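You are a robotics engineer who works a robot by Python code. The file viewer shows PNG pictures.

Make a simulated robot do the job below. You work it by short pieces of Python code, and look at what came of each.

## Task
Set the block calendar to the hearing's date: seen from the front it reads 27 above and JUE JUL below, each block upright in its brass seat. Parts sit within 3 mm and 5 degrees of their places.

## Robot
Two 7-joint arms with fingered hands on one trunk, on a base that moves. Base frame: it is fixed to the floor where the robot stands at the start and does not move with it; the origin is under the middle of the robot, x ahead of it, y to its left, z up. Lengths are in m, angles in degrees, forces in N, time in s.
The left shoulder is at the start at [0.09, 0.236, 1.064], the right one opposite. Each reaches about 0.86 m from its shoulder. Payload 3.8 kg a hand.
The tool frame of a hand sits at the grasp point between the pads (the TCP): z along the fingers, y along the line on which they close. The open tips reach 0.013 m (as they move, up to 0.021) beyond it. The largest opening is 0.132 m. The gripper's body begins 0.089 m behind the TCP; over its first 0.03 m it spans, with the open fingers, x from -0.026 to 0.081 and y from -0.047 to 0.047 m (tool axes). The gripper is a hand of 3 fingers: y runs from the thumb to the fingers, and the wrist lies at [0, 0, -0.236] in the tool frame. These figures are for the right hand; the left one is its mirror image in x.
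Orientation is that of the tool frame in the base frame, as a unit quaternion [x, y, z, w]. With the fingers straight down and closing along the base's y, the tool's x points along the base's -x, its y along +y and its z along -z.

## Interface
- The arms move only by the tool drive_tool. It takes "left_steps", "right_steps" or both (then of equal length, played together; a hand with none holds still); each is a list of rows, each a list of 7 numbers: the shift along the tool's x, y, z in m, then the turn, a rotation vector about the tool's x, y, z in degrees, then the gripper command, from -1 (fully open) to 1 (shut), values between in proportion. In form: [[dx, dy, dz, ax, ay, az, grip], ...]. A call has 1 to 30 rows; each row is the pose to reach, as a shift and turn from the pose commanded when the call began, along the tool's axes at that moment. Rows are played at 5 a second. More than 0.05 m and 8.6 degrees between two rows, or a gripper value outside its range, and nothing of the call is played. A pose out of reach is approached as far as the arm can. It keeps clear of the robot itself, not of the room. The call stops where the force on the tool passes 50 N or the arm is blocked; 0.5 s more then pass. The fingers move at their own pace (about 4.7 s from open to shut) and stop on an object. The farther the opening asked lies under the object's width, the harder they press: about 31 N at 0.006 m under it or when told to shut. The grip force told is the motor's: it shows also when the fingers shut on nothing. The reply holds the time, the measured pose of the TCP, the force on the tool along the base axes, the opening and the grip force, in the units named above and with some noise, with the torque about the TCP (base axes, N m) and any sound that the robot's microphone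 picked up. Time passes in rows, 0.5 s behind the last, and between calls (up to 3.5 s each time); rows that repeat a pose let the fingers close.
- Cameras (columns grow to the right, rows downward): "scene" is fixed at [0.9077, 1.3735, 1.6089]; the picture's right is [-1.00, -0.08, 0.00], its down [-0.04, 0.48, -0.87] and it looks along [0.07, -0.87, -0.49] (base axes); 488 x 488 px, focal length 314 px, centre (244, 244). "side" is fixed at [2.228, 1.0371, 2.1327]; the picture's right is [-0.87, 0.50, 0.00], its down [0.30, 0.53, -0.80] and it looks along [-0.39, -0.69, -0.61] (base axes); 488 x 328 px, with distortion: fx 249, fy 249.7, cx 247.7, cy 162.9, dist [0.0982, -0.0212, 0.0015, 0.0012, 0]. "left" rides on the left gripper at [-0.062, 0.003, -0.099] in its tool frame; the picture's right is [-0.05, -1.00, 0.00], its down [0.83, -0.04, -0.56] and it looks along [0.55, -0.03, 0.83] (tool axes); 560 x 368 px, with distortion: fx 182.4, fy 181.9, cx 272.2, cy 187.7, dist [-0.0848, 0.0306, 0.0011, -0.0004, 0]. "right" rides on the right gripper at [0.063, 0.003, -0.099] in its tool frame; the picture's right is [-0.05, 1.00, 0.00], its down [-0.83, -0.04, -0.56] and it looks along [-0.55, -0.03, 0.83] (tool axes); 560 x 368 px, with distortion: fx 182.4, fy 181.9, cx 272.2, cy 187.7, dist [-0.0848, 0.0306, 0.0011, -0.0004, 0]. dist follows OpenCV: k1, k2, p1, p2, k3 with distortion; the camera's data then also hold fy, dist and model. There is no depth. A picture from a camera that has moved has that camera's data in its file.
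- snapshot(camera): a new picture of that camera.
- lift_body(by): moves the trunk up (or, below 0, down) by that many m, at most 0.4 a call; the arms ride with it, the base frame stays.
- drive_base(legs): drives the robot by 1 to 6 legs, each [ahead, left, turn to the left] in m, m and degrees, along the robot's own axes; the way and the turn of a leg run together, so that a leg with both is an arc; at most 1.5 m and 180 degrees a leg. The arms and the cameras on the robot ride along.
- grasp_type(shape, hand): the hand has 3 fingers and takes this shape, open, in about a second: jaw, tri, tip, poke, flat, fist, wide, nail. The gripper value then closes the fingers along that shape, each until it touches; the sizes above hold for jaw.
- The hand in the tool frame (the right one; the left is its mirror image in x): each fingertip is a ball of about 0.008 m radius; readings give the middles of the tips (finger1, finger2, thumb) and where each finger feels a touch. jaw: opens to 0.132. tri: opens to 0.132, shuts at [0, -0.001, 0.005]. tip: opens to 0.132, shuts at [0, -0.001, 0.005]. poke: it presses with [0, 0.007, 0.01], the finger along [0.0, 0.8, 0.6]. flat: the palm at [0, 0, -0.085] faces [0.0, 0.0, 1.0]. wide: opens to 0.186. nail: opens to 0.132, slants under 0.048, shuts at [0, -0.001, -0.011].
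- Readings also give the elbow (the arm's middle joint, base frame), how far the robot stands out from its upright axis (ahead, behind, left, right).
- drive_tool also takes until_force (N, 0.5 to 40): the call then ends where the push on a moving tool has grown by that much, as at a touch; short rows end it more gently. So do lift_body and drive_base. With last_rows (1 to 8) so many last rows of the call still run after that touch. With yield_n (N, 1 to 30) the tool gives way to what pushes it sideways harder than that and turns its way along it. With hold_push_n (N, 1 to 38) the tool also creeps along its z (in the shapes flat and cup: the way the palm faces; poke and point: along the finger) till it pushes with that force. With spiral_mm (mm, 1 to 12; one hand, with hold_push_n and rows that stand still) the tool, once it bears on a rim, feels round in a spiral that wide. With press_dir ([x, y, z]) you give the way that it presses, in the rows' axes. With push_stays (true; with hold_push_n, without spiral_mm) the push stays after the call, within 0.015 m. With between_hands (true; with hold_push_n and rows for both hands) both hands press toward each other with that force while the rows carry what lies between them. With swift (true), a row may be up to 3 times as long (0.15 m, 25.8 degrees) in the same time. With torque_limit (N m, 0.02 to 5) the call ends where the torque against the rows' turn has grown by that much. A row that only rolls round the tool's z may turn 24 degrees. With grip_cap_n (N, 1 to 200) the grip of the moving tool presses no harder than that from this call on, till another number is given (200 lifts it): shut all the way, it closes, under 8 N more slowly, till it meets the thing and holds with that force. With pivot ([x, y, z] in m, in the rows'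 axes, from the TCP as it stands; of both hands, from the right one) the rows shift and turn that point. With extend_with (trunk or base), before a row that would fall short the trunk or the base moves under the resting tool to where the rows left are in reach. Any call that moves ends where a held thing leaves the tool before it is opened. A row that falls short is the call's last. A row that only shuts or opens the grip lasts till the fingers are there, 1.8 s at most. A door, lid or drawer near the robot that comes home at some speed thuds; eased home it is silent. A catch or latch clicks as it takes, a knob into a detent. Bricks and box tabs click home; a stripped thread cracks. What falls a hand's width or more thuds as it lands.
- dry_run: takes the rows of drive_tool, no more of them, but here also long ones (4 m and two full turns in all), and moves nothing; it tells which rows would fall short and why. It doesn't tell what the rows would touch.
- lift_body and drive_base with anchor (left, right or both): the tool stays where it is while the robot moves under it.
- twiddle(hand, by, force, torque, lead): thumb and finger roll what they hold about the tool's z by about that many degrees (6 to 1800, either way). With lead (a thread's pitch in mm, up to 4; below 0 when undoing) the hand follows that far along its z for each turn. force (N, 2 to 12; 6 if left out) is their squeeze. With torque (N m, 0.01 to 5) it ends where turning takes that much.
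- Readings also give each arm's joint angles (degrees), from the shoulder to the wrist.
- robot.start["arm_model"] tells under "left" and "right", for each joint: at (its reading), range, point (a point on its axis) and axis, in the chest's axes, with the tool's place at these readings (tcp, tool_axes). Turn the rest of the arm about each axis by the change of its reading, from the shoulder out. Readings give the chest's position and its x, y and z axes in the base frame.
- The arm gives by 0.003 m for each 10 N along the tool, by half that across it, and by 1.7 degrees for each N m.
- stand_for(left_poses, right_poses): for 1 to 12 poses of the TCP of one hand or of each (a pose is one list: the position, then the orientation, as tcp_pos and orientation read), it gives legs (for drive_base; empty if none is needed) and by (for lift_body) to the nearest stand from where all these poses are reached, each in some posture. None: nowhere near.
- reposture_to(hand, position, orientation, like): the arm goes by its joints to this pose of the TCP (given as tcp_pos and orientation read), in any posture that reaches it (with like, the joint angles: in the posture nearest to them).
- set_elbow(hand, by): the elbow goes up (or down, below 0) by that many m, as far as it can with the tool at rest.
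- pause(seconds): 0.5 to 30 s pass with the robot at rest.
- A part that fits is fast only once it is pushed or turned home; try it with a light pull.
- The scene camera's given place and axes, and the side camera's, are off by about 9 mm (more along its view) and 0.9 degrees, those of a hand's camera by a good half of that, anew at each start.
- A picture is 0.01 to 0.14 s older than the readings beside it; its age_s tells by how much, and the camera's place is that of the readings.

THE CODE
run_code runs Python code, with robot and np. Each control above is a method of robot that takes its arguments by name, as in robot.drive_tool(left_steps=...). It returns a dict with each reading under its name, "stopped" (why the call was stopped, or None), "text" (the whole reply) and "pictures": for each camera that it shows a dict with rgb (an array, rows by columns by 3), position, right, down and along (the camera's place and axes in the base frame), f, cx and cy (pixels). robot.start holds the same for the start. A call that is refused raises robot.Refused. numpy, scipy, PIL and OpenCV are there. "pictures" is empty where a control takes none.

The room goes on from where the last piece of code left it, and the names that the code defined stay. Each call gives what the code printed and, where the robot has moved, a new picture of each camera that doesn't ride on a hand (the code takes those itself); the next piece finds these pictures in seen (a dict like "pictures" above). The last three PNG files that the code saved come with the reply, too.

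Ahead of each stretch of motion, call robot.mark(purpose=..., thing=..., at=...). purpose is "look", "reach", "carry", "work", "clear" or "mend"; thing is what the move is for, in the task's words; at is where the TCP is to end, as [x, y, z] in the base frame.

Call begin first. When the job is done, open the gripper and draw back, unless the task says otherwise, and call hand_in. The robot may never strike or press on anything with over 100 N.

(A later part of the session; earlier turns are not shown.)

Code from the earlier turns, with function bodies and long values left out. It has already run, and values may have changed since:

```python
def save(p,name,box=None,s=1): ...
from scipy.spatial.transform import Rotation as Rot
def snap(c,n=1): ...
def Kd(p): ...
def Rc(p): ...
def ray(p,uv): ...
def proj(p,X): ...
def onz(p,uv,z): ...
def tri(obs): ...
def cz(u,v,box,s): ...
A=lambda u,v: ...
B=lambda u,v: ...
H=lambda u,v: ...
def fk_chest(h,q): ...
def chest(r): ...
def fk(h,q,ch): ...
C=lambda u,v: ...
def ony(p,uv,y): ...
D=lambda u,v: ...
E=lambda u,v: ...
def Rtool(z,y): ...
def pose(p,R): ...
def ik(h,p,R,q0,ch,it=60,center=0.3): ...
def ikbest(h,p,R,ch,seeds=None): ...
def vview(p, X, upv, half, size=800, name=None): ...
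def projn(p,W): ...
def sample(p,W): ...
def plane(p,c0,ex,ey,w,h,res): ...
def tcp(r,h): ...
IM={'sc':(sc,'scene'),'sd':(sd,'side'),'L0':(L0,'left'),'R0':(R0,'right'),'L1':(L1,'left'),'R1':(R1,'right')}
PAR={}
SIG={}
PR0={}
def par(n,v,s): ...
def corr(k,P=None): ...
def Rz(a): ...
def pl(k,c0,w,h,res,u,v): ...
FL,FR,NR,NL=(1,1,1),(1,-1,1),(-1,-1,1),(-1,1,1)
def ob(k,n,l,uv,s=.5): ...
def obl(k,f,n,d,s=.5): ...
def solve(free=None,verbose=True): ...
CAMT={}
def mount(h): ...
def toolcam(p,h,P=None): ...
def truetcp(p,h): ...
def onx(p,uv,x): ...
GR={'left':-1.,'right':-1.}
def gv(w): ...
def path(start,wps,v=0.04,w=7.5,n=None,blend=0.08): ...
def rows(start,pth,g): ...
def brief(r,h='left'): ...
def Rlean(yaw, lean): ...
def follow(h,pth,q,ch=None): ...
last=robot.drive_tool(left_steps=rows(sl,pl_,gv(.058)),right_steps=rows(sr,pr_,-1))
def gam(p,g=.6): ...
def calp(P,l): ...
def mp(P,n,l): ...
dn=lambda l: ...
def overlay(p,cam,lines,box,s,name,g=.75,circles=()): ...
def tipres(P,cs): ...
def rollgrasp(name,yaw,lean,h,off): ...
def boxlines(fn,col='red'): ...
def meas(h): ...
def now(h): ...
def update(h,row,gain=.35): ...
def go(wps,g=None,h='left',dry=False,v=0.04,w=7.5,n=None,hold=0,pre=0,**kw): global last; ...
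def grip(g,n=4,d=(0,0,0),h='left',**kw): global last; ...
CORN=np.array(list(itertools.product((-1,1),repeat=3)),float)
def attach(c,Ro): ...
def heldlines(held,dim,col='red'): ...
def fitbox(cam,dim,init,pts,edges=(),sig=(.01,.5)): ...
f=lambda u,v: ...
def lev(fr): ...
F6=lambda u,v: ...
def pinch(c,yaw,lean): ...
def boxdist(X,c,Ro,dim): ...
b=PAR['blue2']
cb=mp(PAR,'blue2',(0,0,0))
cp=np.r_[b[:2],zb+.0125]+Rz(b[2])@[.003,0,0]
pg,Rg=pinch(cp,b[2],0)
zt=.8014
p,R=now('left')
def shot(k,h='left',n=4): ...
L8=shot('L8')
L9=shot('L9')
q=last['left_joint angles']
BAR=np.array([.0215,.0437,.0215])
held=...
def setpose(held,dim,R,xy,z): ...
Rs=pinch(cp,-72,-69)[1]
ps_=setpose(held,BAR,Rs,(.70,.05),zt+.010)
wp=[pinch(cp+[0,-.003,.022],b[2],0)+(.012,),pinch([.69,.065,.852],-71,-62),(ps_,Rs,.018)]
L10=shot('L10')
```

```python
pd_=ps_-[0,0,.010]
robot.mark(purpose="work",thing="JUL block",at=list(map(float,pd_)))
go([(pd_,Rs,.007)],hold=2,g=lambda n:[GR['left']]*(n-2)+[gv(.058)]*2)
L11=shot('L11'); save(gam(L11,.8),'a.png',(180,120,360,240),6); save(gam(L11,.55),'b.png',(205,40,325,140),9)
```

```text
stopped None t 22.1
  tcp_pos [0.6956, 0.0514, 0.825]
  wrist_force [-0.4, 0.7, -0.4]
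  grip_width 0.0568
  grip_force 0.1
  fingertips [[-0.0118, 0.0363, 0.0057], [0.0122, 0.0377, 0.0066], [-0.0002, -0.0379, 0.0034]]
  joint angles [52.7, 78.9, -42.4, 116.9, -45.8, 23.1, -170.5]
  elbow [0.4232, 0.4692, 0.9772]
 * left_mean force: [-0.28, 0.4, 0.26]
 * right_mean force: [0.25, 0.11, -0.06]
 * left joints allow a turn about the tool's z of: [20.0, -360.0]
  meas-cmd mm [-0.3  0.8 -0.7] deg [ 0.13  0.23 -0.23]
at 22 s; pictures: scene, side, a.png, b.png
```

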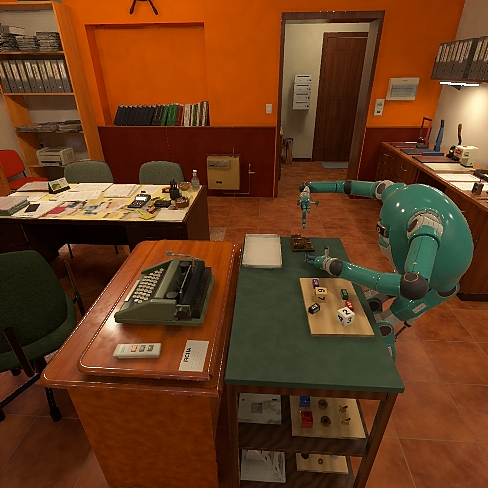

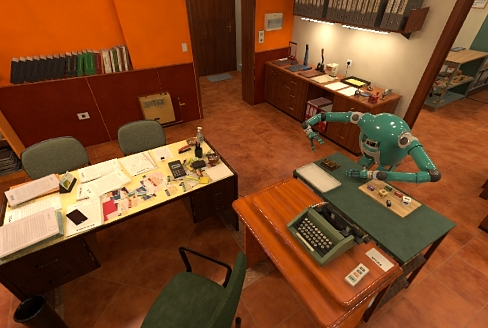

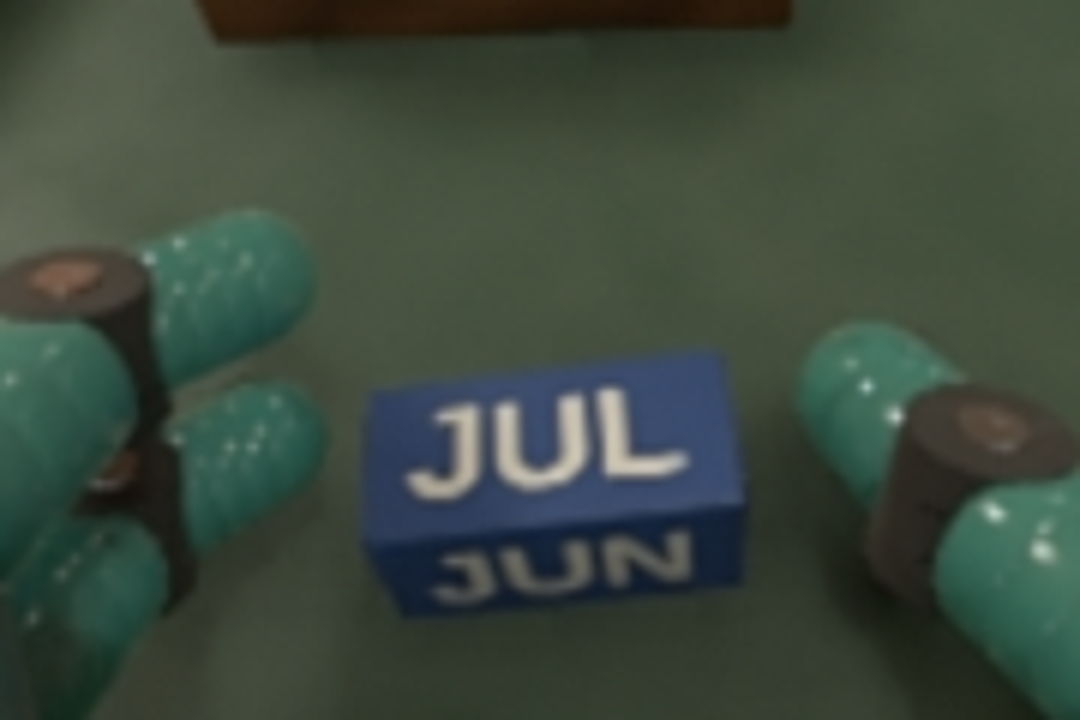

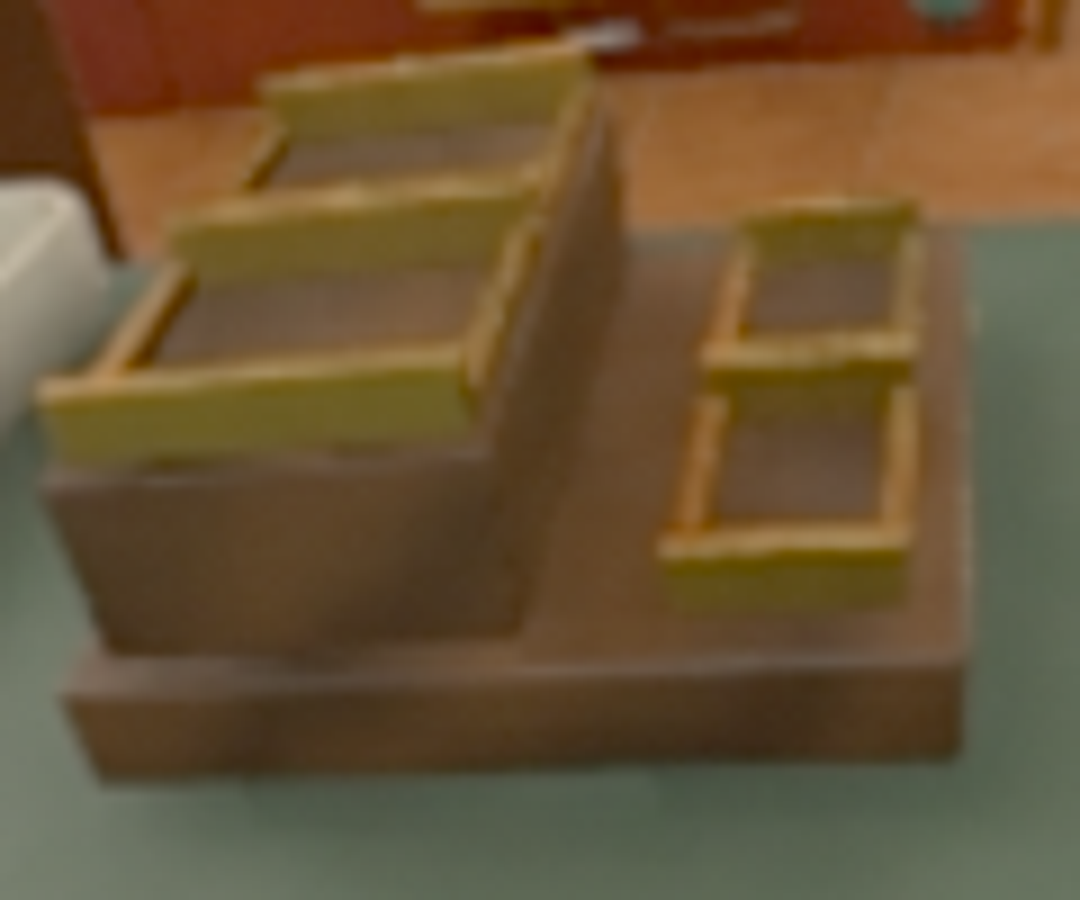

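```python
mp2=mp
def mp(P,n,l):
    X=mp2(P,n,l)
    if n.endswith('T'): X=X+[0,0,P['plate'][4]-P['plate'][3]-P['zb'][0]]
    return X
par('blue3T',[.70,.054,-72],[.05,.05,20])
obl('L11',F6,'blue3T',{FL:(370,393),FR:(724,351),NR:(747,504),NL:(362,546),dn(NL):(404,619),dn(NR):(740,584)},.4)
f=lambda u,v: cz(u,v,(205,40),9)
obl('L11',f,'plate',{FL:(58,694),dn(FL):(100,783),NL:(968,656),dn(NL):(960,758),NR:(965,228)},.5)
obl('L11',f,'step',{FL:(42,487),dn(FL):(108,654),NL:(490,456),dn(NL):(522,635)},.6)
obl('L11',f,'chf',{FL:(660,547),NL:(910,534),(1,0,1):(703,355),(-1,0,1):(915,343),FR:(740,212),NR:(918,203)},.5)
obl('L11',f,'chr',{FL:(40,393),NL:(470,355),(1,0,1):(170,222),(-1,0,1):(542,177),FR:(260,85),NR:(588,46)},.5)
solve()
b=PAR['blue3T']; cb=mp(PAR,'blue3T',(0,0,0)); zt=PAR['plate'][4]-PAR['plate'][3]; print(zt)
cp=np.r_[b[:2],zt+.0128]+Rz(b[2])@[.003,0,0]
pg,Rg=pinch(cp,b[2],0)
wp=[pinch(cp+[0,0,.008],b[2],-35),pinch(cp+[0,0,.006],b[2],-6),(pg,Rg,.006)]
pth=go(wp,dry=True)
ft=np.array(last['left_fingertips'])
for p,R in pth: W=p+ft@R.T; print((boxdist(W,cb,Rz(b[2]),BAR)-.009).round(4),(W[:,2]-zt-.009).round(4))
```

```text
rms 0.6717421269893423
cam_scene [-0.0001 -0.0035 -0.0104 -0.0083  0.011  -0.0033] +- [0.0061 0.0062 0.0067 0.0046 0.0045 0.0059]
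cam_side [ 0.0025 -0.0012  0.0065 -0.0015 -0.0045  0.0025] +- [0.0076 0.0076 0.0122 0.0049 0.0042 0.0069]
cam_left [-0.0006 -0.001  -0.0108 -0.0043 -0.0064 -0.0015] +- [0.0006 0.0005 0.0006 0.0017 0.0018 0.0019]
cam_right [ 0.0016  0.0057 -0.0081 -0.0004 -0.0032 -0.0094] +- [0.0007 0.0007 0.001  0.0025 0.0023 0.0021]
zb [0.8136] +- [0.0006]
board [0.6543 0.3703 3.5781 0.2207 0.3412] +- [0.0006 0.0006 0.1099 0.0006 0.0009]
cube [0.0437] +- [0.0002]
bar [0.0434 0.0213] +- [0.0002 0.0001]
black [  0.7335   0.4251 -46.0798] +- [0.0008 0.0008 0.8825]
blue [  0.5896   0.2743 -80.9068] +- [0.0005 0.0005 0.419 ]
green [0.6015 0.3276 3.6897] +- [0.0006 0.0006 0.3898]
red [0.5972 0.4026 3.2507] +- [0.0007 0.0008 0.7995]
yellow [ 0.7017  0.3519 -1.835 ] +- [0.0006 0.0006 0.372 ]
white [  0.6272   0.4735 -58.6137] +- [0.0007 0.0008 0.5088]
cal [ 0.7105 -0.1133  6.8672] +- [0.0007 0.0008 0.1869]
cald [0.0504 0.0276 0.0521 0.0603] +- [0.0004 0.001  0.0019 0.0004]
purple [0.7117 0.2634 4.0059] +- [0.0006 0.0005 0.3152]
plate [-0.0215  0.0937  0.0617  0.0142  0.8144] +- [0.0003 0.0006 0.0005 0.0005 0.0007]
step [0.0331 0.089  0.0545 0.0239] +- [0.0005 0.0007 0.0008 0.0003]
cheek [0.0092 0.0146 0.0261] +- [0.0004 0.0002 0.0003]
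lip [0.0092] +- [0.001]
blue2 [  0.6226   0.2345 -58.7779] +- [0.0006 0.0005 0.3081]
blue3T [  0.6968   0.0562 -72.7139] +- [0.0006 0.0006 0.3908]
0.8002381426089927
11 every row is in reach
left fingertips at the last pose, as now bent (base frame): [[0.736, 0.039, 0.811], [0.734, 0.063, 0.811], [0.661, 0.043, 0.813]]
(array([110.1425,  57.9424, -77.3546, 107.4301, -88.3526,  84.6355, -99.8309]), np.float64(13.603098949326409), array([0.5891, 0.3244, 1.0809]))
[0.0127 0.007  0.0079] [0.0304 0.0089 0.0079]
[0.0126 0.007  0.0078] [0.0294 0.0092 0.0087]
[0.0124 0.0071 0.0077] [0.0281 0.0096 0.0096]
[0.0122 0.0072 0.0076] [0.0266 0.0101 0.0106]
[0.0117 0.0073 0.0076] [0.0248 0.0106 0.0116]
[0.011  0.0073 0.0075] [0.0217 0.0099 0.0115]
[0.0105 0.0073 0.0075] [0.0182 0.0091 0.0112]
[0.0104 0.0073 0.0075] [0.0146 0.0084 0.0109]
[0.0107 0.0073 0.0075] [0.0104 0.007  0.0099]
[0.0107 0.0073 0.0075] [0.0053 0.0036 0.0067]
[0.0107 0.0073 0.0075] [0.0026 0.0017 0.0049]
at 22 s; pictures: scene, side
```

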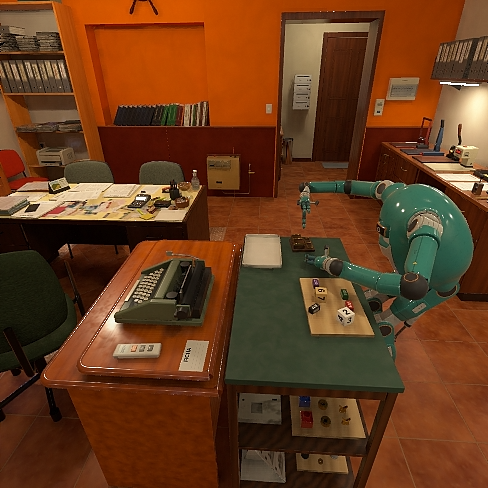

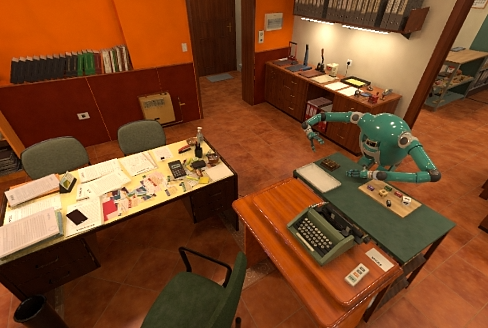

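```python
cp[2]=zt+.0138
pg,Rg=pinch(cp,b[2],0)
wp=[pinch(cp+[0,0,.008],b[2],-35),pinch(cp+[0,0,.006],b[2],-6),(pg,Rg,.006)]
robot.mark(purpose="reach",thing="JUL block",at=list(map(float,pg)))
go(wp)
L12=shot('L12')
p,R=L12['tcp']; print('tips in bar',(p+np.array(last['left_fingertips'])@R.T-cb)@Rz(b[2]))
overlay(L12,corr('L12'),boxlines(lambda l:mp(PAR,'blue3T',l)),(180,120,360,240),6,'a.png')
```

```text
stopped None t 24.7
  tcp_pos [0.6983, 0.0477, 0.8171]
  wrist_force [-0.5, 0.5, -1.2]
  grip_width 0.0571
  grip_force 0.0
  fingertips [[-0.0118, 0.0363, 0.0057], [0.0122, 0.0377, 0.0066], [-0.0002, -0.0379, 0.0034]]
  joint angles [109.0, 57.7, -75.9, 107.1, -88.8, 85.8, -99.9]
  elbow [0.5881, 0.3241, 1.0766]
 * left joints allow a turn about the tool's z of: [70.0, -270.0]
  meas-cmd mm [ 0.4  0.3 -1.6] deg [0.13 0.19 0.25]
tips in bar [[ 0.0272  0.0327  0.0002]
 [ 0.0039  0.0387 -0.0007]
 [ 0.0016 -0.0379  0.0027]]
at 25 s; pictures: scene, side, a.png
```

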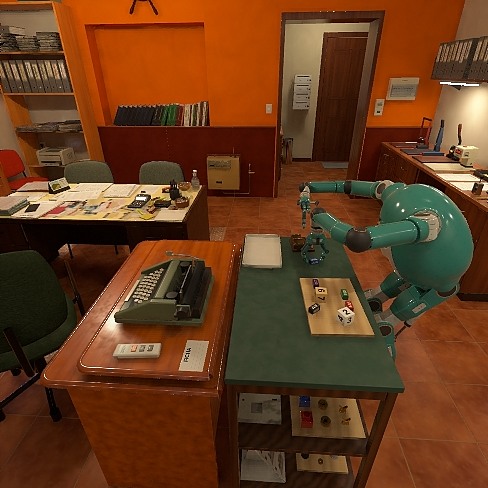

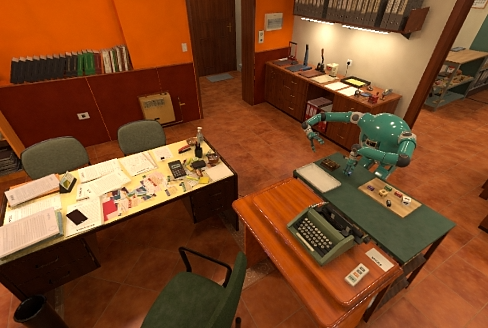

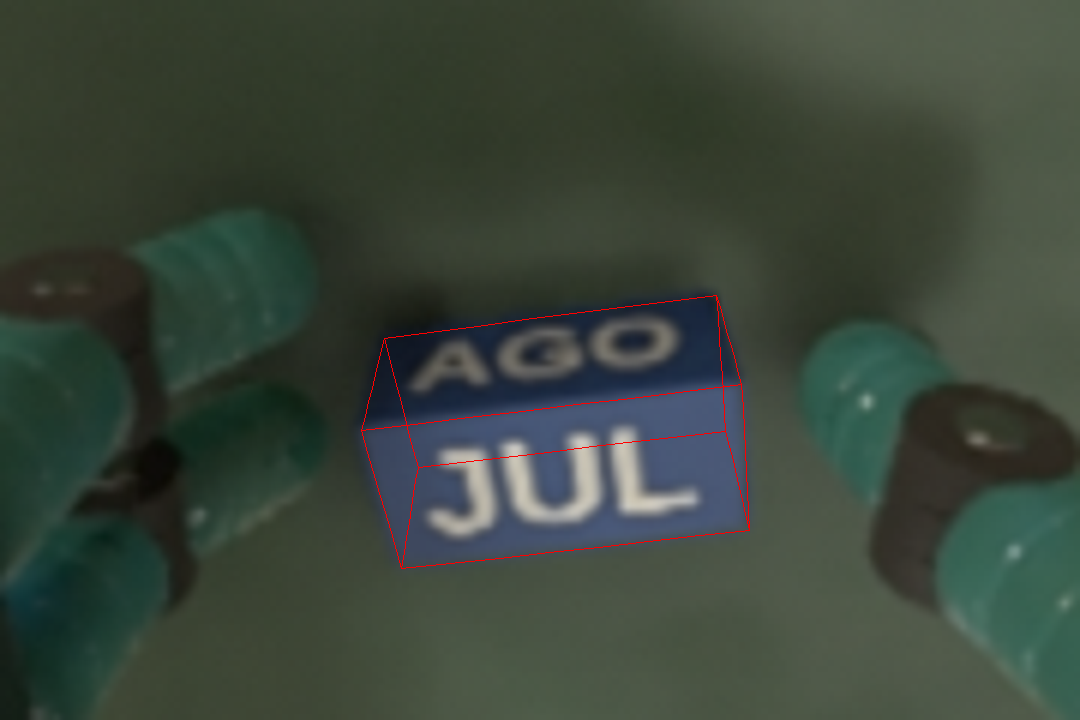

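```python
obl('L12',F6,'blue3T',{dn(FL):(384,337),dn(FR):(718,293),FL:(360,425),FR:(743,381),NL:(401,569),NR:(751,531)},.5)
grip(gv(.032),3,(0,0,.0005),grip_cap_n=10)
assert last['left_grip_width']>.033
p,R=meas('left'); held=(R.T@(cb-p),R.T@Rz(b[2])); print(held[0])
Rs=pinch(cp,-72,-69)[1]; ps_=setpose(held,BAR,Rs,(.70,.05),zt+.001)
wp=[pinch(cp+[0,0,.012],b[2],-3)+(.008,),pinch([.70,.05,zt+.026],-72,-64),(ps_,Rs,.007)]
robot.mark(purpose="work",thing="JUL block",at=list(map(float,ps_)))
go(wp)
L13=shot('L13')
overlay(L13,toolcam(L13,'left'),heldlines(held,BAR),(180,120,360,240),6,'a.png')
```

```text
stopped None t 26.0
  tcp_pos [0.6987, 0.0468, 0.8188]
  wrist_force [-0.5, 0.3, 0.3]
  grip_width 0.0349
  grip_force 10.0
  fingertips [[-0.0115, 0.0181, 0.0036], [0.0121, 0.0288, 0.0066], [0.0001, -0.026, 0.0032]]
  joint angles [109.1, 57.8, -75.8, 107.2, -88.7, 85.8, -99.9]
  elbow [0.5881, 0.3241, 1.0766]
 * left_mean force: [-0.15, 0.02, 0.03]
 * left_touch: [-, [0.01, 0.0236, 0.0056], [0.0015, -0.0192, 0.0037]]
 * right_mean force: [-0.31, -0.18, -0.1]
 * left joints allow a turn about the tool's z of: [70.0, -270.0]
  meas-cmd mm [ 0.1  0.1 -0.1] deg [0.01 0.15 0.13]
[ 0.0087 -0.0008  0.0075]
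stopped None t 29.6
  tcp_pos [0.6964, 0.0523, 0.8251]
  wrist_force [-0.5, 0.7, 0.3]
  grip_width 0.0342
  grip_force 9.4
  fingertips [[-0.0123, 0.018, 0.0032], [0.0121, 0.0288, 0.0066], [-0.0001, -0.0251, 0.0047]]
  joint angles [48.6, 76.7, -36.9, 116.7, -50.8, 25.1, -166.7]
  elbow [0.4136, 0.4664, 0.9622]
 * left_touch: [-, [0.01, 0.0247, 0.0063], [0.001, -0.0192, 0.0044]]
 * left joints allow a turn about the tool's z of: [20.0, -360.0]
  meas-cmd mm [-0.8 -0.7 -1.1] deg [-0.34  0.03  0.07]
at 30 s; pictures: scene, side, a.png
```

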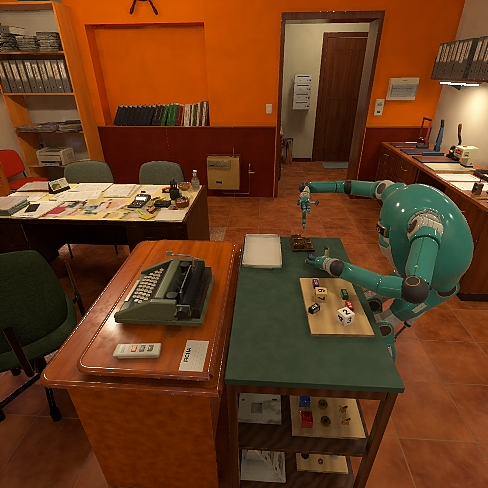

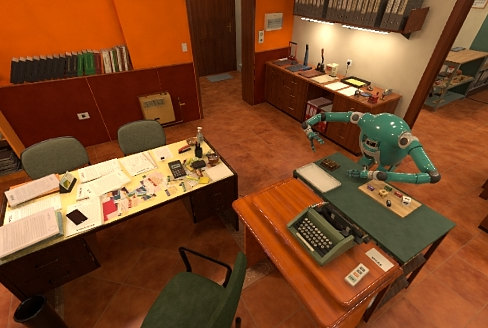

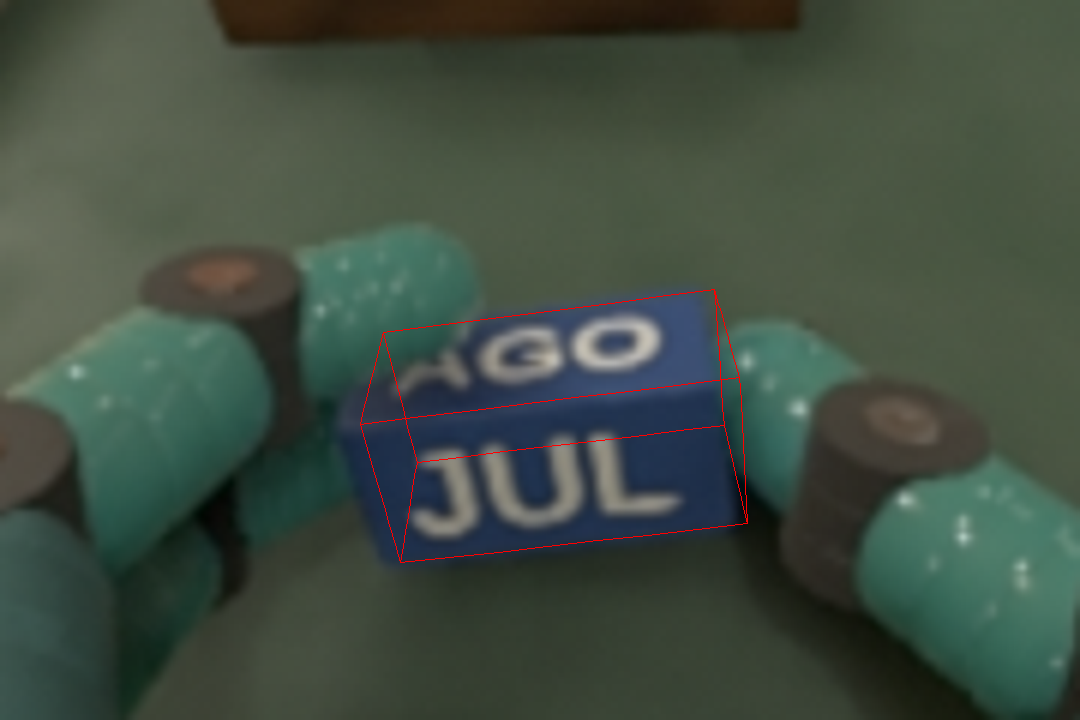

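```python
grip(gv(.058),2)
L14=shot('L14'); save(gam(L14,.8),'a.png',(180,120,360,240),6)
```

```text
stopped None t 31.0
  tcp_pos [0.6964, 0.0524, 0.8251]
  wrist_force [-0.1, 0.7, -0.1]
  grip_width 0.0575
  grip_force 0.1
  fingertips [[-0.0124, 0.0354, 0.0051], [0.0123, 0.037, 0.0055], [0.001, -0.037, 0.0044]]
  joint angles [48.6, 76.7, -36.9, 116.7, -50.8, 25.1, -166.7]
  elbow [0.4136, 0.4664, 0.9622]
 * left_mean force: [-0.06, 0.06, -0.27]
 * right_mean force: [0.0, 0.05, 0.13]
 * left joints allow a turn about the tool's z of: [20.0, -360.0]
  meas-cmd mm [-0.6 -0.4 -0.7] deg [-0.23 -0.01  0.06]
at 31 s; pictures: scene, side, a.png
```

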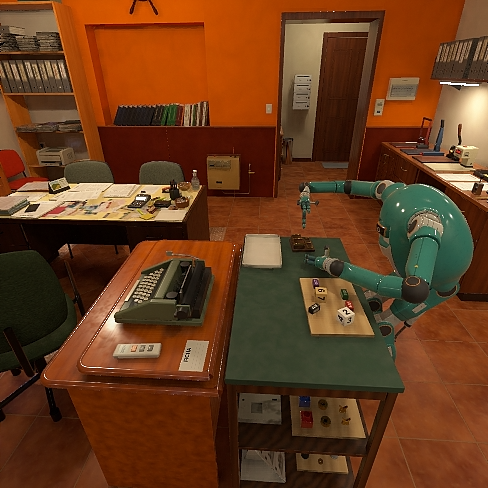

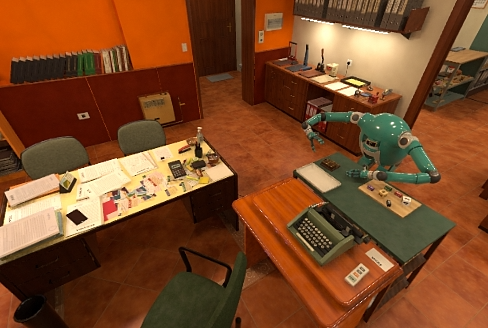

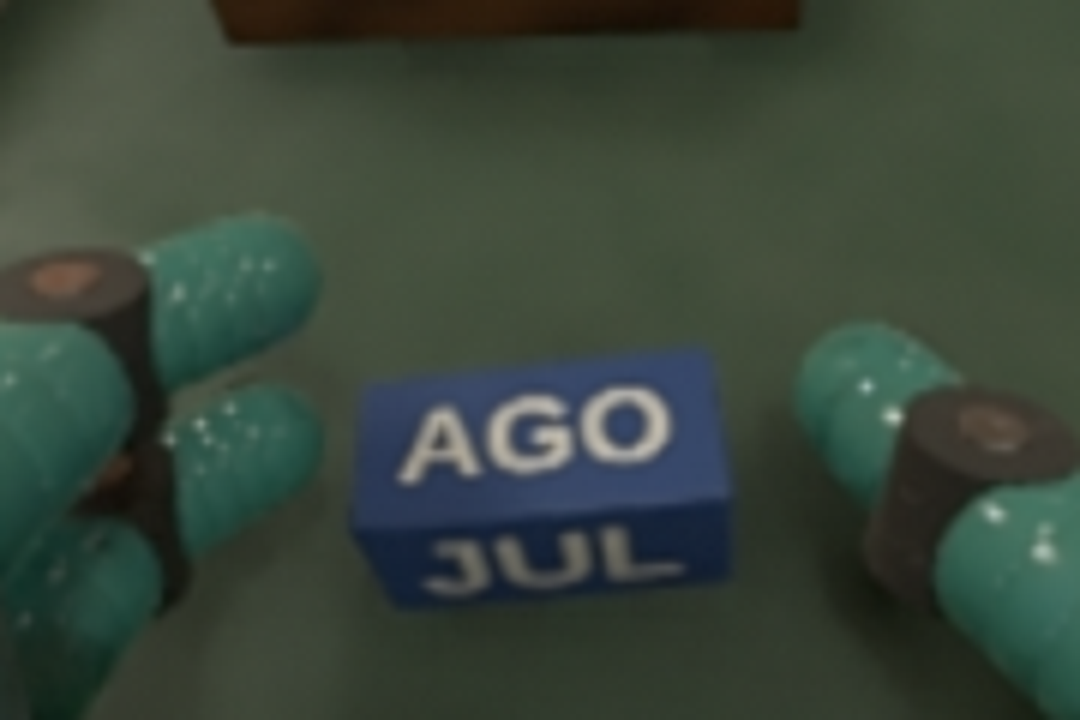

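```python
par('blue4T',[.70,.054,-72],[.05,.05,20])
obl('L14',F6,'blue4T',{FL:(360,385),FR:(710,346),NR:(733,497),NL:(350,533),dn(NL):(395,610),dn(NR):(732,579)},.4)
solve(['blue4T'])
b=PAR['blue4T']; cb=mp(PAR,'blue4T',(0,0,0))
Rg=Rlean(b[2]+90,0); pg=np.r_[b[:2],zt+.0165+.0045]
p0,R0_=now('left')
wp=[pinch([b[0],b[1]+.002,zt+.042],-72,-55)+(.012,),(pg+[0,0,.03],Rlean(b[2]+86,0)),(pg,Rg,.012)]
pth=go(wp,dry=True)
ft=np.array(last['left_fingertips'])
print(min((boxdist(p+ft@R.T,cb,Rz(b[2]),BAR)-.009).min() for p,R in pth))
robot.mark(purpose="reach",thing="JUL block",at=list(map(float,pg)))
go(wp,g=lambda n:[gv(.058)]*6+[gv(.036)]*(n-6))
L15=shot('L15')
p,R=L15['tcp']; print('tips in bar',(p+np.array(last['left_fingertips'])@R.T-cb)@Rz(b[2]))
overlay(L15,corr('L15'),boxlines(lambda l:mp(PAR,'blue4T',l)),(180,120,360,240),6,'a.png')
```

```text
rms 0.7236978049129877
blue4T [  0.6994   0.0562 -72.9676] +- [0.0001 0.0001 0.3502]
21 every row is in reach
left fingertips at the last pose, as now bent (base frame): [[0.701, 0.094, 0.817], [0.678, 0.088, 0.817], [0.71, 0.021, 0.818]]
(array([109.352 ,  59.264 , -76.1492, 107.8067, -88.2851,  85.4099,   0.185 ]), np.float64(13.269780141053275), array([0.5851, 0.3316, 1.0806]))
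0.00582218738542715
stopped None t 35.7
  tcp_pos [0.6987, 0.056, 0.8229]
  wrist_force [0.9, -0.1, 0.0]
  grip_width 0.0377
  grip_force 0.1
  fingertips [[-0.0124, 0.026, 0.0045], [0.0118, 0.0259, 0.0045], [-0.0005, -0.0267, 0.0036]]
  joint angles [100.7, 56.8, -64.2, 107.6, -93.1, 93.4, 0.0]
  elbow [0.5837, 0.3312, 1.0436]
 * left joints allow a turn about the tool's z of: [170.0, -170.0]
  meas-cmd mm [-0.1 -0.3  2. ] deg [-0.04 -0.17  0.  ]
tips in bar [[-0.0257  0.0122  0.0078]
 [-0.0256 -0.012   0.0078]
 [ 0.027   0.0003  0.0088]]
at 36 s; pictures: scene, side, a.png
```

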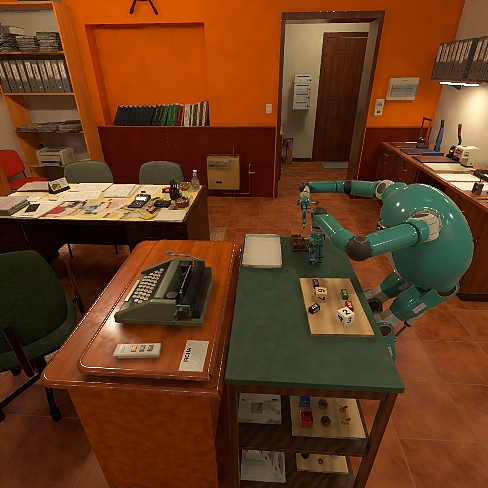

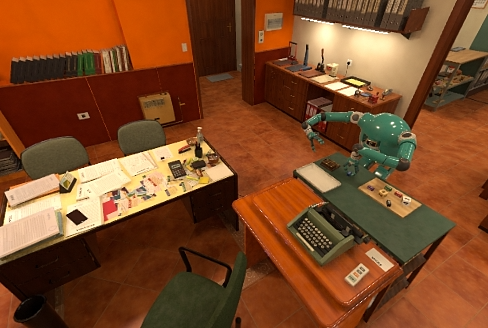

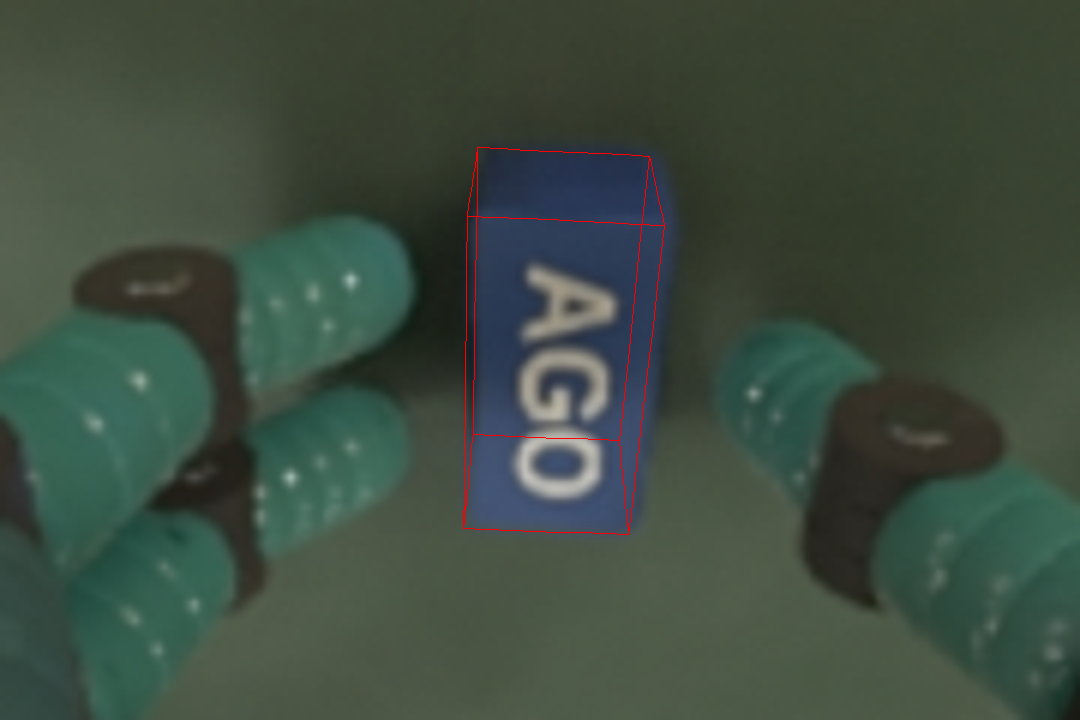

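```python
obl('L15',F6,'blue4T',{dn(FL):(661,151),dn(NL):(479,143),FL:(678,222),NL:(469,213),NR:(465,531),FR:(640,537)},.6)
grip(gv(.010),3,np.array([0,0,-.002])-Rg[:,1]*.0007,grip_cap_n=10)
L16=shot('L16'); save(gam(L16,.7),'a.png',(180,120,360,240),6)
```

```text
stopped None t 36.7
  tcp_pos [0.7005, 0.0549, 0.8198]
  wrist_force [-0.7, -0.1, 0.2]
  grip_width 0.0222
  grip_force 10.1
  fingertips [[-0.012, 0.0164, 0.0038], [0.0117, 0.0175, 0.0047], [0.0009, -0.017, 0.0035]]
  joint angles [100.5, 56.6, -64.4, 107.5, -93.4, 93.2, 0.0]
  elbow [0.582, 0.3313, 1.0405]
 * left_mean force: [0.07, 0.12, 0.13]
 * left_touch: [[-0.0125, 0.0107, 0.0044], [0.0108, 0.0112, 0.0042], [0.0001, -0.0102, 0.0031]]
 * right_mean force: [0.1, 0.28, -0.02]
 * left joints allow a turn about the tool's z of: [170.0, -170.0]
  meas-cmd mm [ 0.4 -0.2  0.4] deg [ 0.01 -0.11  0.02]
at 37 s; pictures: scene, side, a.png
```

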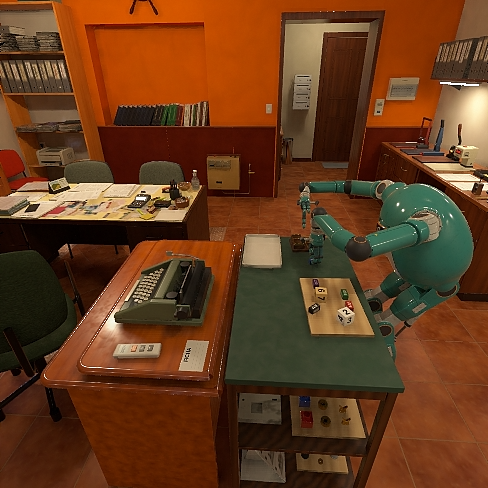

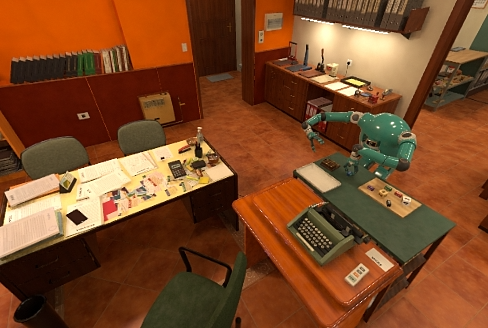

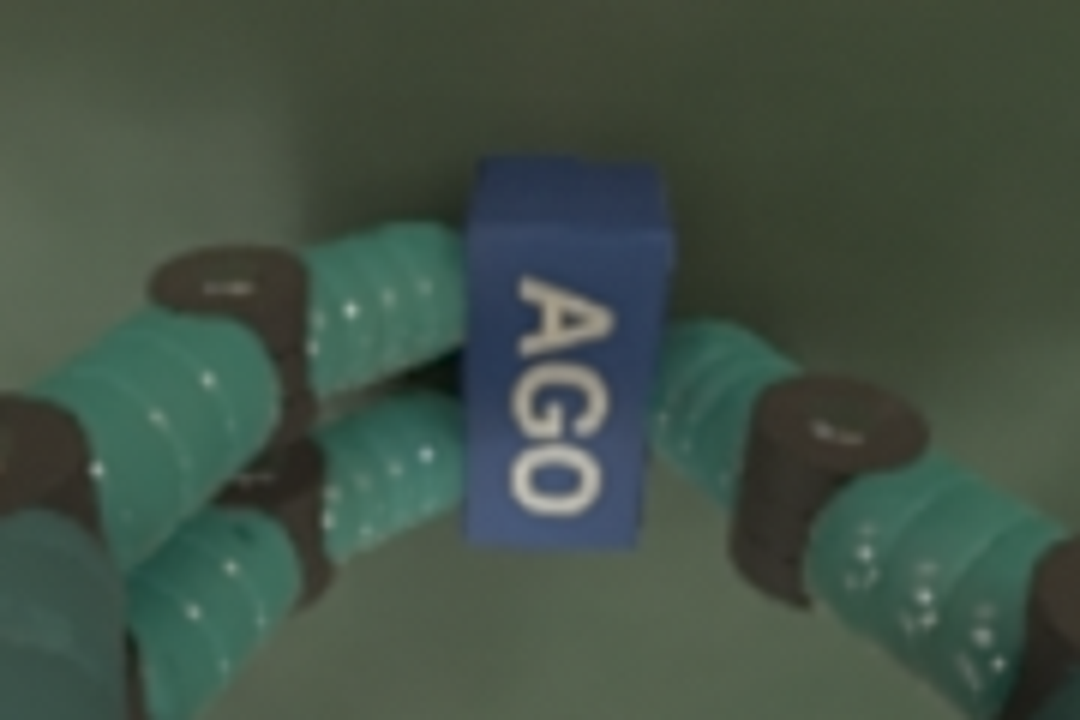

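```python
BAR=np.array([.022,.044,.022]); PR0['bar'][:]=[.044,.022]; SIG['bar'][:]=.0003
tc=toolcam(L16,'left'); print('thumb knuckle',onx(tc,F6(838,432),-.010),'finger',onx(tc,F6(228,287),-.022))
p,R=meas('left')
held=fitbox(tc,BAR,(R.T@(cb-p),R.T@Rz(b[2])),[(dn(FL),F6(659,163)),(dn(NL),F6(478,155)),(FL,F6(677,234)),(NL,F6(467,226)),(NR,F6(464,545)),(FR,F6(637,551))],sig=(.002,.02))
print(held)
def seat(name):
    d=PAR['cald']; y={'JUE':1,'JUL':-1,'2':1,'7':-1}[name]*d[0]/2
    return calp(PAR,[0,y,.011]) if len(name)==3 else calp(PAR,[d[3],y,PAR['step'][3]+.022])
def toolfor(c,Ro,held):
    R=Ro@held[1].T; return np.array(c)-R@held[0],R
pt,Rt=toolfor(seat('JUL'),Rz(PAR['cal'][2]),held); print(pt,Rt)
p0,R0_=now('left')
wp=[(p0+[0,0,.045],Rz(10)@R0_,.018),(pt+[0,0,.04],Rt),(pt+[0,0,.014],Rt,.012)]
go(wp,dry=True)
robot.mark(purpose="carry",thing="JUL block",at=list(map(float,pt)))
go(wp)
L17=shot('L17',n=8); R17=shot('R17','right',8)
save(gam(L17,.6),'a.png',(190,40,390,230),6); save(gam(R17,.6),'b.png',(255,68,365,188),9)
```

```text
thumb knuckle [-0.01   -0.027  -0.0193] finger [-0.022   0.032  -0.0172]
res [-0.2 -0.1  0.2 -0.3 -0.2  0.2  0.2 -0.1  0.1  0.1 -0.   0.1 -0.  -0.3  0.1 -0.   0.1 -0. ]
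(array([ 0.0001, -0.0003,  0.0099]), array([[-0.0004, -1.    , -0.0065],
       [-1.    ,  0.0004, -0.002 ],
       [ 0.002 ,  0.0065, -1.    ]]))
[ 0.7132 -0.1383  0.8354] [[ 0.1191 -0.9929  0.0012]
 [-0.9929 -0.1191  0.0067]
 [-0.0065 -0.002  -1.    ]]
16 every row is in reach
left fingertips at the last pose, as now bent (base frame): [[0.695, -0.128, 0.845], [0.697, -0.152, 0.844], [0.73, -0.136, 0.846]]
(array([127.6817,  27.6959, -88.4927,  79.0358, -76.9207,  80.8536,  83.9819]), np.float64(22.859737870265718), array([0.6192, 0.1409, 1.1282]))
stopped None t 40.4
  tcp_pos [0.7131, -0.1387, 0.8488]
  wrist_force [0.7, -0.2, -0.1]
  grip_width 0.0215
  grip_force 9.9
  fingertips [[-0.012, 0.0164, 0.0038], [0.0117, 0.0175, 0.0047], [0.0009, -0.017, 0.0035]]
  joint angles [113.9, 24.7, -67.5, 79.2, -94.5, 96.7, 85.3]
  elbow [0.6244, 0.1434, 1.0548]
 * left_touch: [[-0.0125, 0.0112, 0.0036], [0.0109, 0.0112, 0.005], [0.0004, -0.0107, 0.0028]]
 * left joints allow a turn about the tool's z of: [250.0, -90.0]
  meas-cmd mm [-0.3  0.2 -1.2] deg [ 0.24 -0.18 -0.12]
at 40 s; pictures: scene, side, a.png, b.png
```

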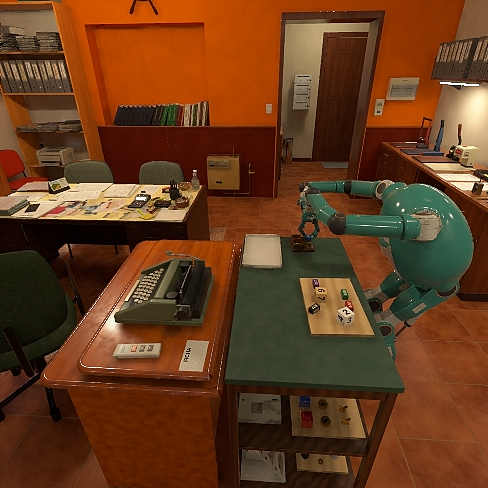

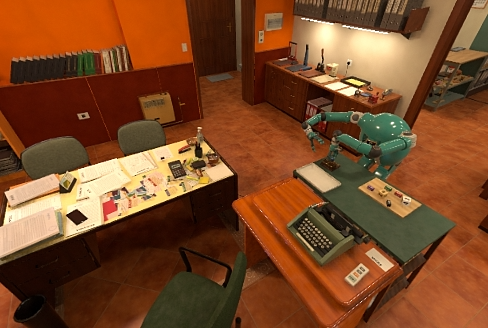

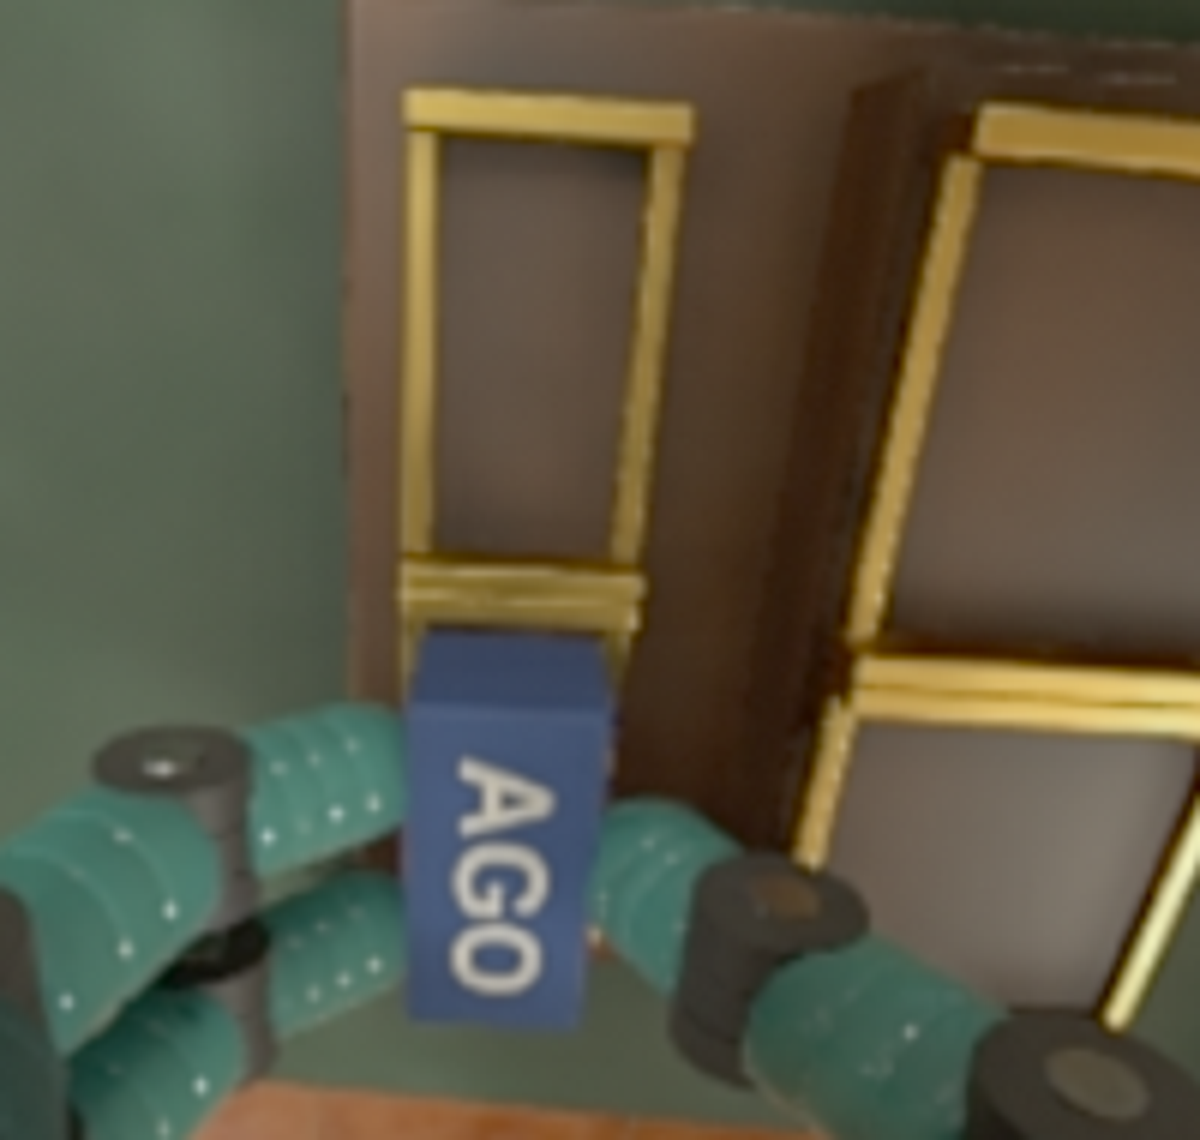

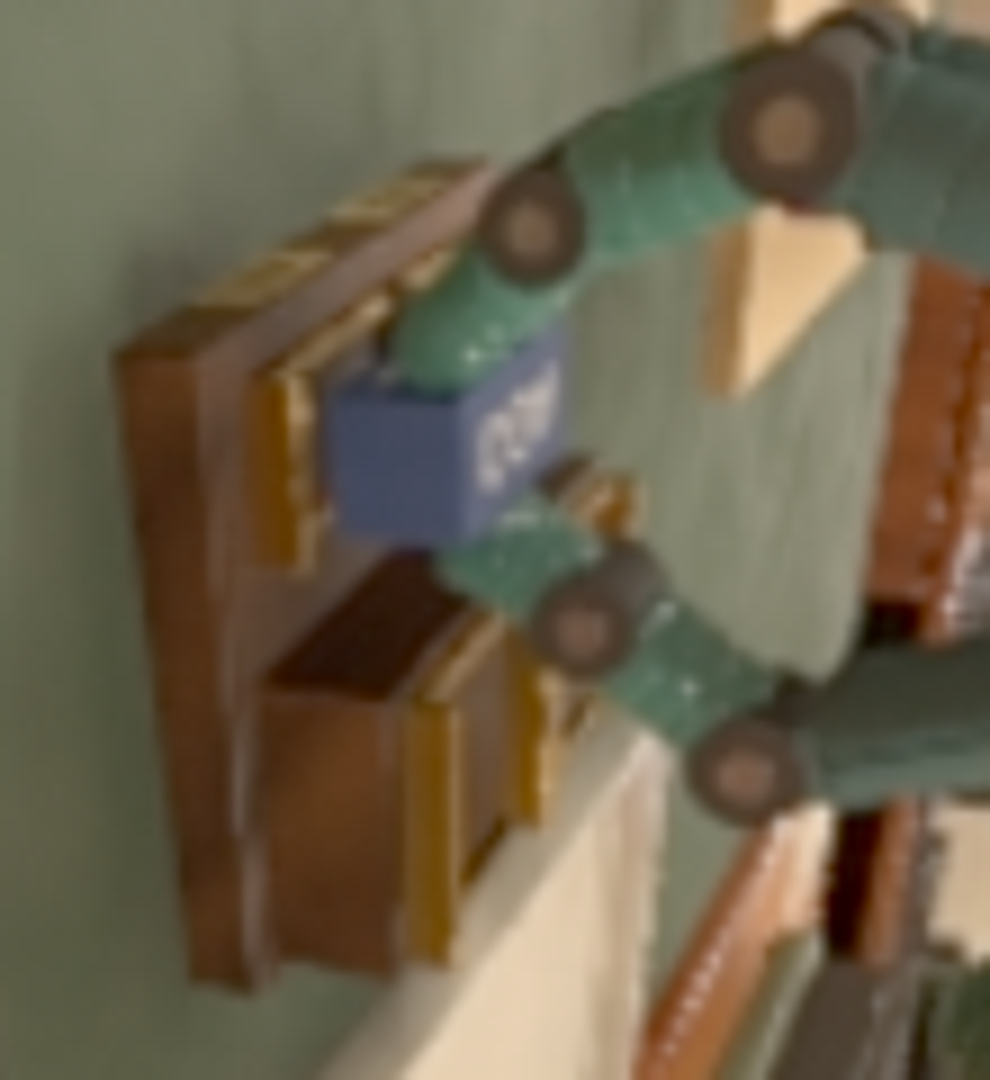

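```python
f=lambda u,v: np.array(cz(u,v,(190,40),6))
obl('L17',f,'chf',{NL:(403,108),FL:(694,123),(-1,0,1):(399,589),(1,0,1):(644,603)},.3)
obl('L17',f,'chr',{NL:(976,128),(-1,0,1):(855,685)},.4)
solve(verbose=False)
for k in ['cam_left','cal','cald','plate','step','cheek','im_L17']: print(k,PAR[k])
c17=corr('L17'); zc=PAR['plate'][4]
def tocal(X): return (np.array(X)-calp(PAR,[0,0,0]))@Rz(PAR['cal'][2])
for n,uv,z in [('outer',(550,93),.009),('inner',(550,138),.009),('mid L',(520,567),.009),('mid',(520,596),.009),('mid R',(520,624),.009),('front lip out',(403,350),.004),('front lip in',(436,350),.004),('back lip in',(631,350),.004),('back lip out',(666,350),.004),('rear lip out',(899,400),.028),('rear lip in',(938,400),.028),('rear back in',(1155,880),.028),('rear back out',(1180,890),.028),('rear outer',(1100,112),.033),('rear inner',(1100,167),.033),('rmid L',(1020,663),.033),('rmid R',(1020,729),.033)]:
    print(n,tocal(onz(c17,f(*uv),zc+z)))
def inworld(k,held):
    c=corr(k); tc=toolcam(IM[k][0],'left'); R=Rc(c).T@Rc(tc); p=c['position']-R@tc['position']; return p+R@held[0],R@held[1]
held=fitbox(toolcam(L17,'left'),BAR,held,[(dn(FL),f(601,640)),(dn(NL),f(422,632)),(FL,f(617,713)),(NL,f(409,705)),(NR,f(407,1021)),(FR,f(578,1029))],sig=(.001,.015))
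c_,Ro=inworld('L17',held); print('bar in cal',tocal(c_),Rot.from_matrix(Rz(-PAR['cal'][2])@Ro).as_rotvec(degrees=True))
overlay(R17,corr('R3'),boxlines(lambda l:c_+Ro@(np.array(l)*BAR/2))+boxlines(lambda l:mp(PAR,'plate',l),'cyan')+[(mp(PAR,'chf',NR),mp(PAR,'chf',FR),'cyan')],(255,68,365,188),9,'b.png',.6)
```

```text
cam_left [-0.0011 -0.001  -0.0102 -0.0042 -0.0065 -0.0011]
cal [ 0.7109 -0.1127  6.9926]
cald [0.0504 0.0277 0.0523 0.0604]
plate [-0.0214  0.0937  0.0614  0.0143  0.8147]
step [0.0332 0.0889 0.0543 0.0239]
cheek [0.0092 0.0148 0.0258]
im_L17 [-0.0001  0.0002  0.0007  0.0009  0.0009 -0.0007]
outer [-0.0002  0.0523  0.009 ]
inner [0.0001 0.0484 0.009 ]
mid L [-0.0003  0.0036  0.009 ]
mid [-0.0001 -0.0001  0.009 ]
mid R [ 0.0001 -0.0037  0.009 ]
front lip out [-0.015   0.0269  0.004 ]
front lip in [-0.0112  0.027   0.004 ]
back lip in [0.0112 0.0281 0.004 ]
back lip out [0.0152 0.0284 0.004 ]
rear lip out [0.0348 0.0277 0.028 ]
rear lip in [0.0387 0.028  0.028 ]
rear back in [ 0.0816 -0.026   0.028 ]
rear back out [ 0.0856 -0.0274  0.028 ]
rear outer [0.0448 0.0522 0.033 ]
rear inner [0.0461 0.0483 0.033 ]
rmid L [0.0522 0.0033 0.033 ]
rmid R [ 0.0545 -0.0043  0.033 ]
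res [-0.1 -0.  -0.1 -0.2  0.   0.1  0.1 -0.2 -0.1  0.3  0.1  0.   0.1  0.1  0.3  0.2 -0.2 -0.1]
bar in cal [-0.0012 -0.0264  0.0224] [ 0.5372 -0.5928 -0.1812]
at 40 s; pictures: b.png
```

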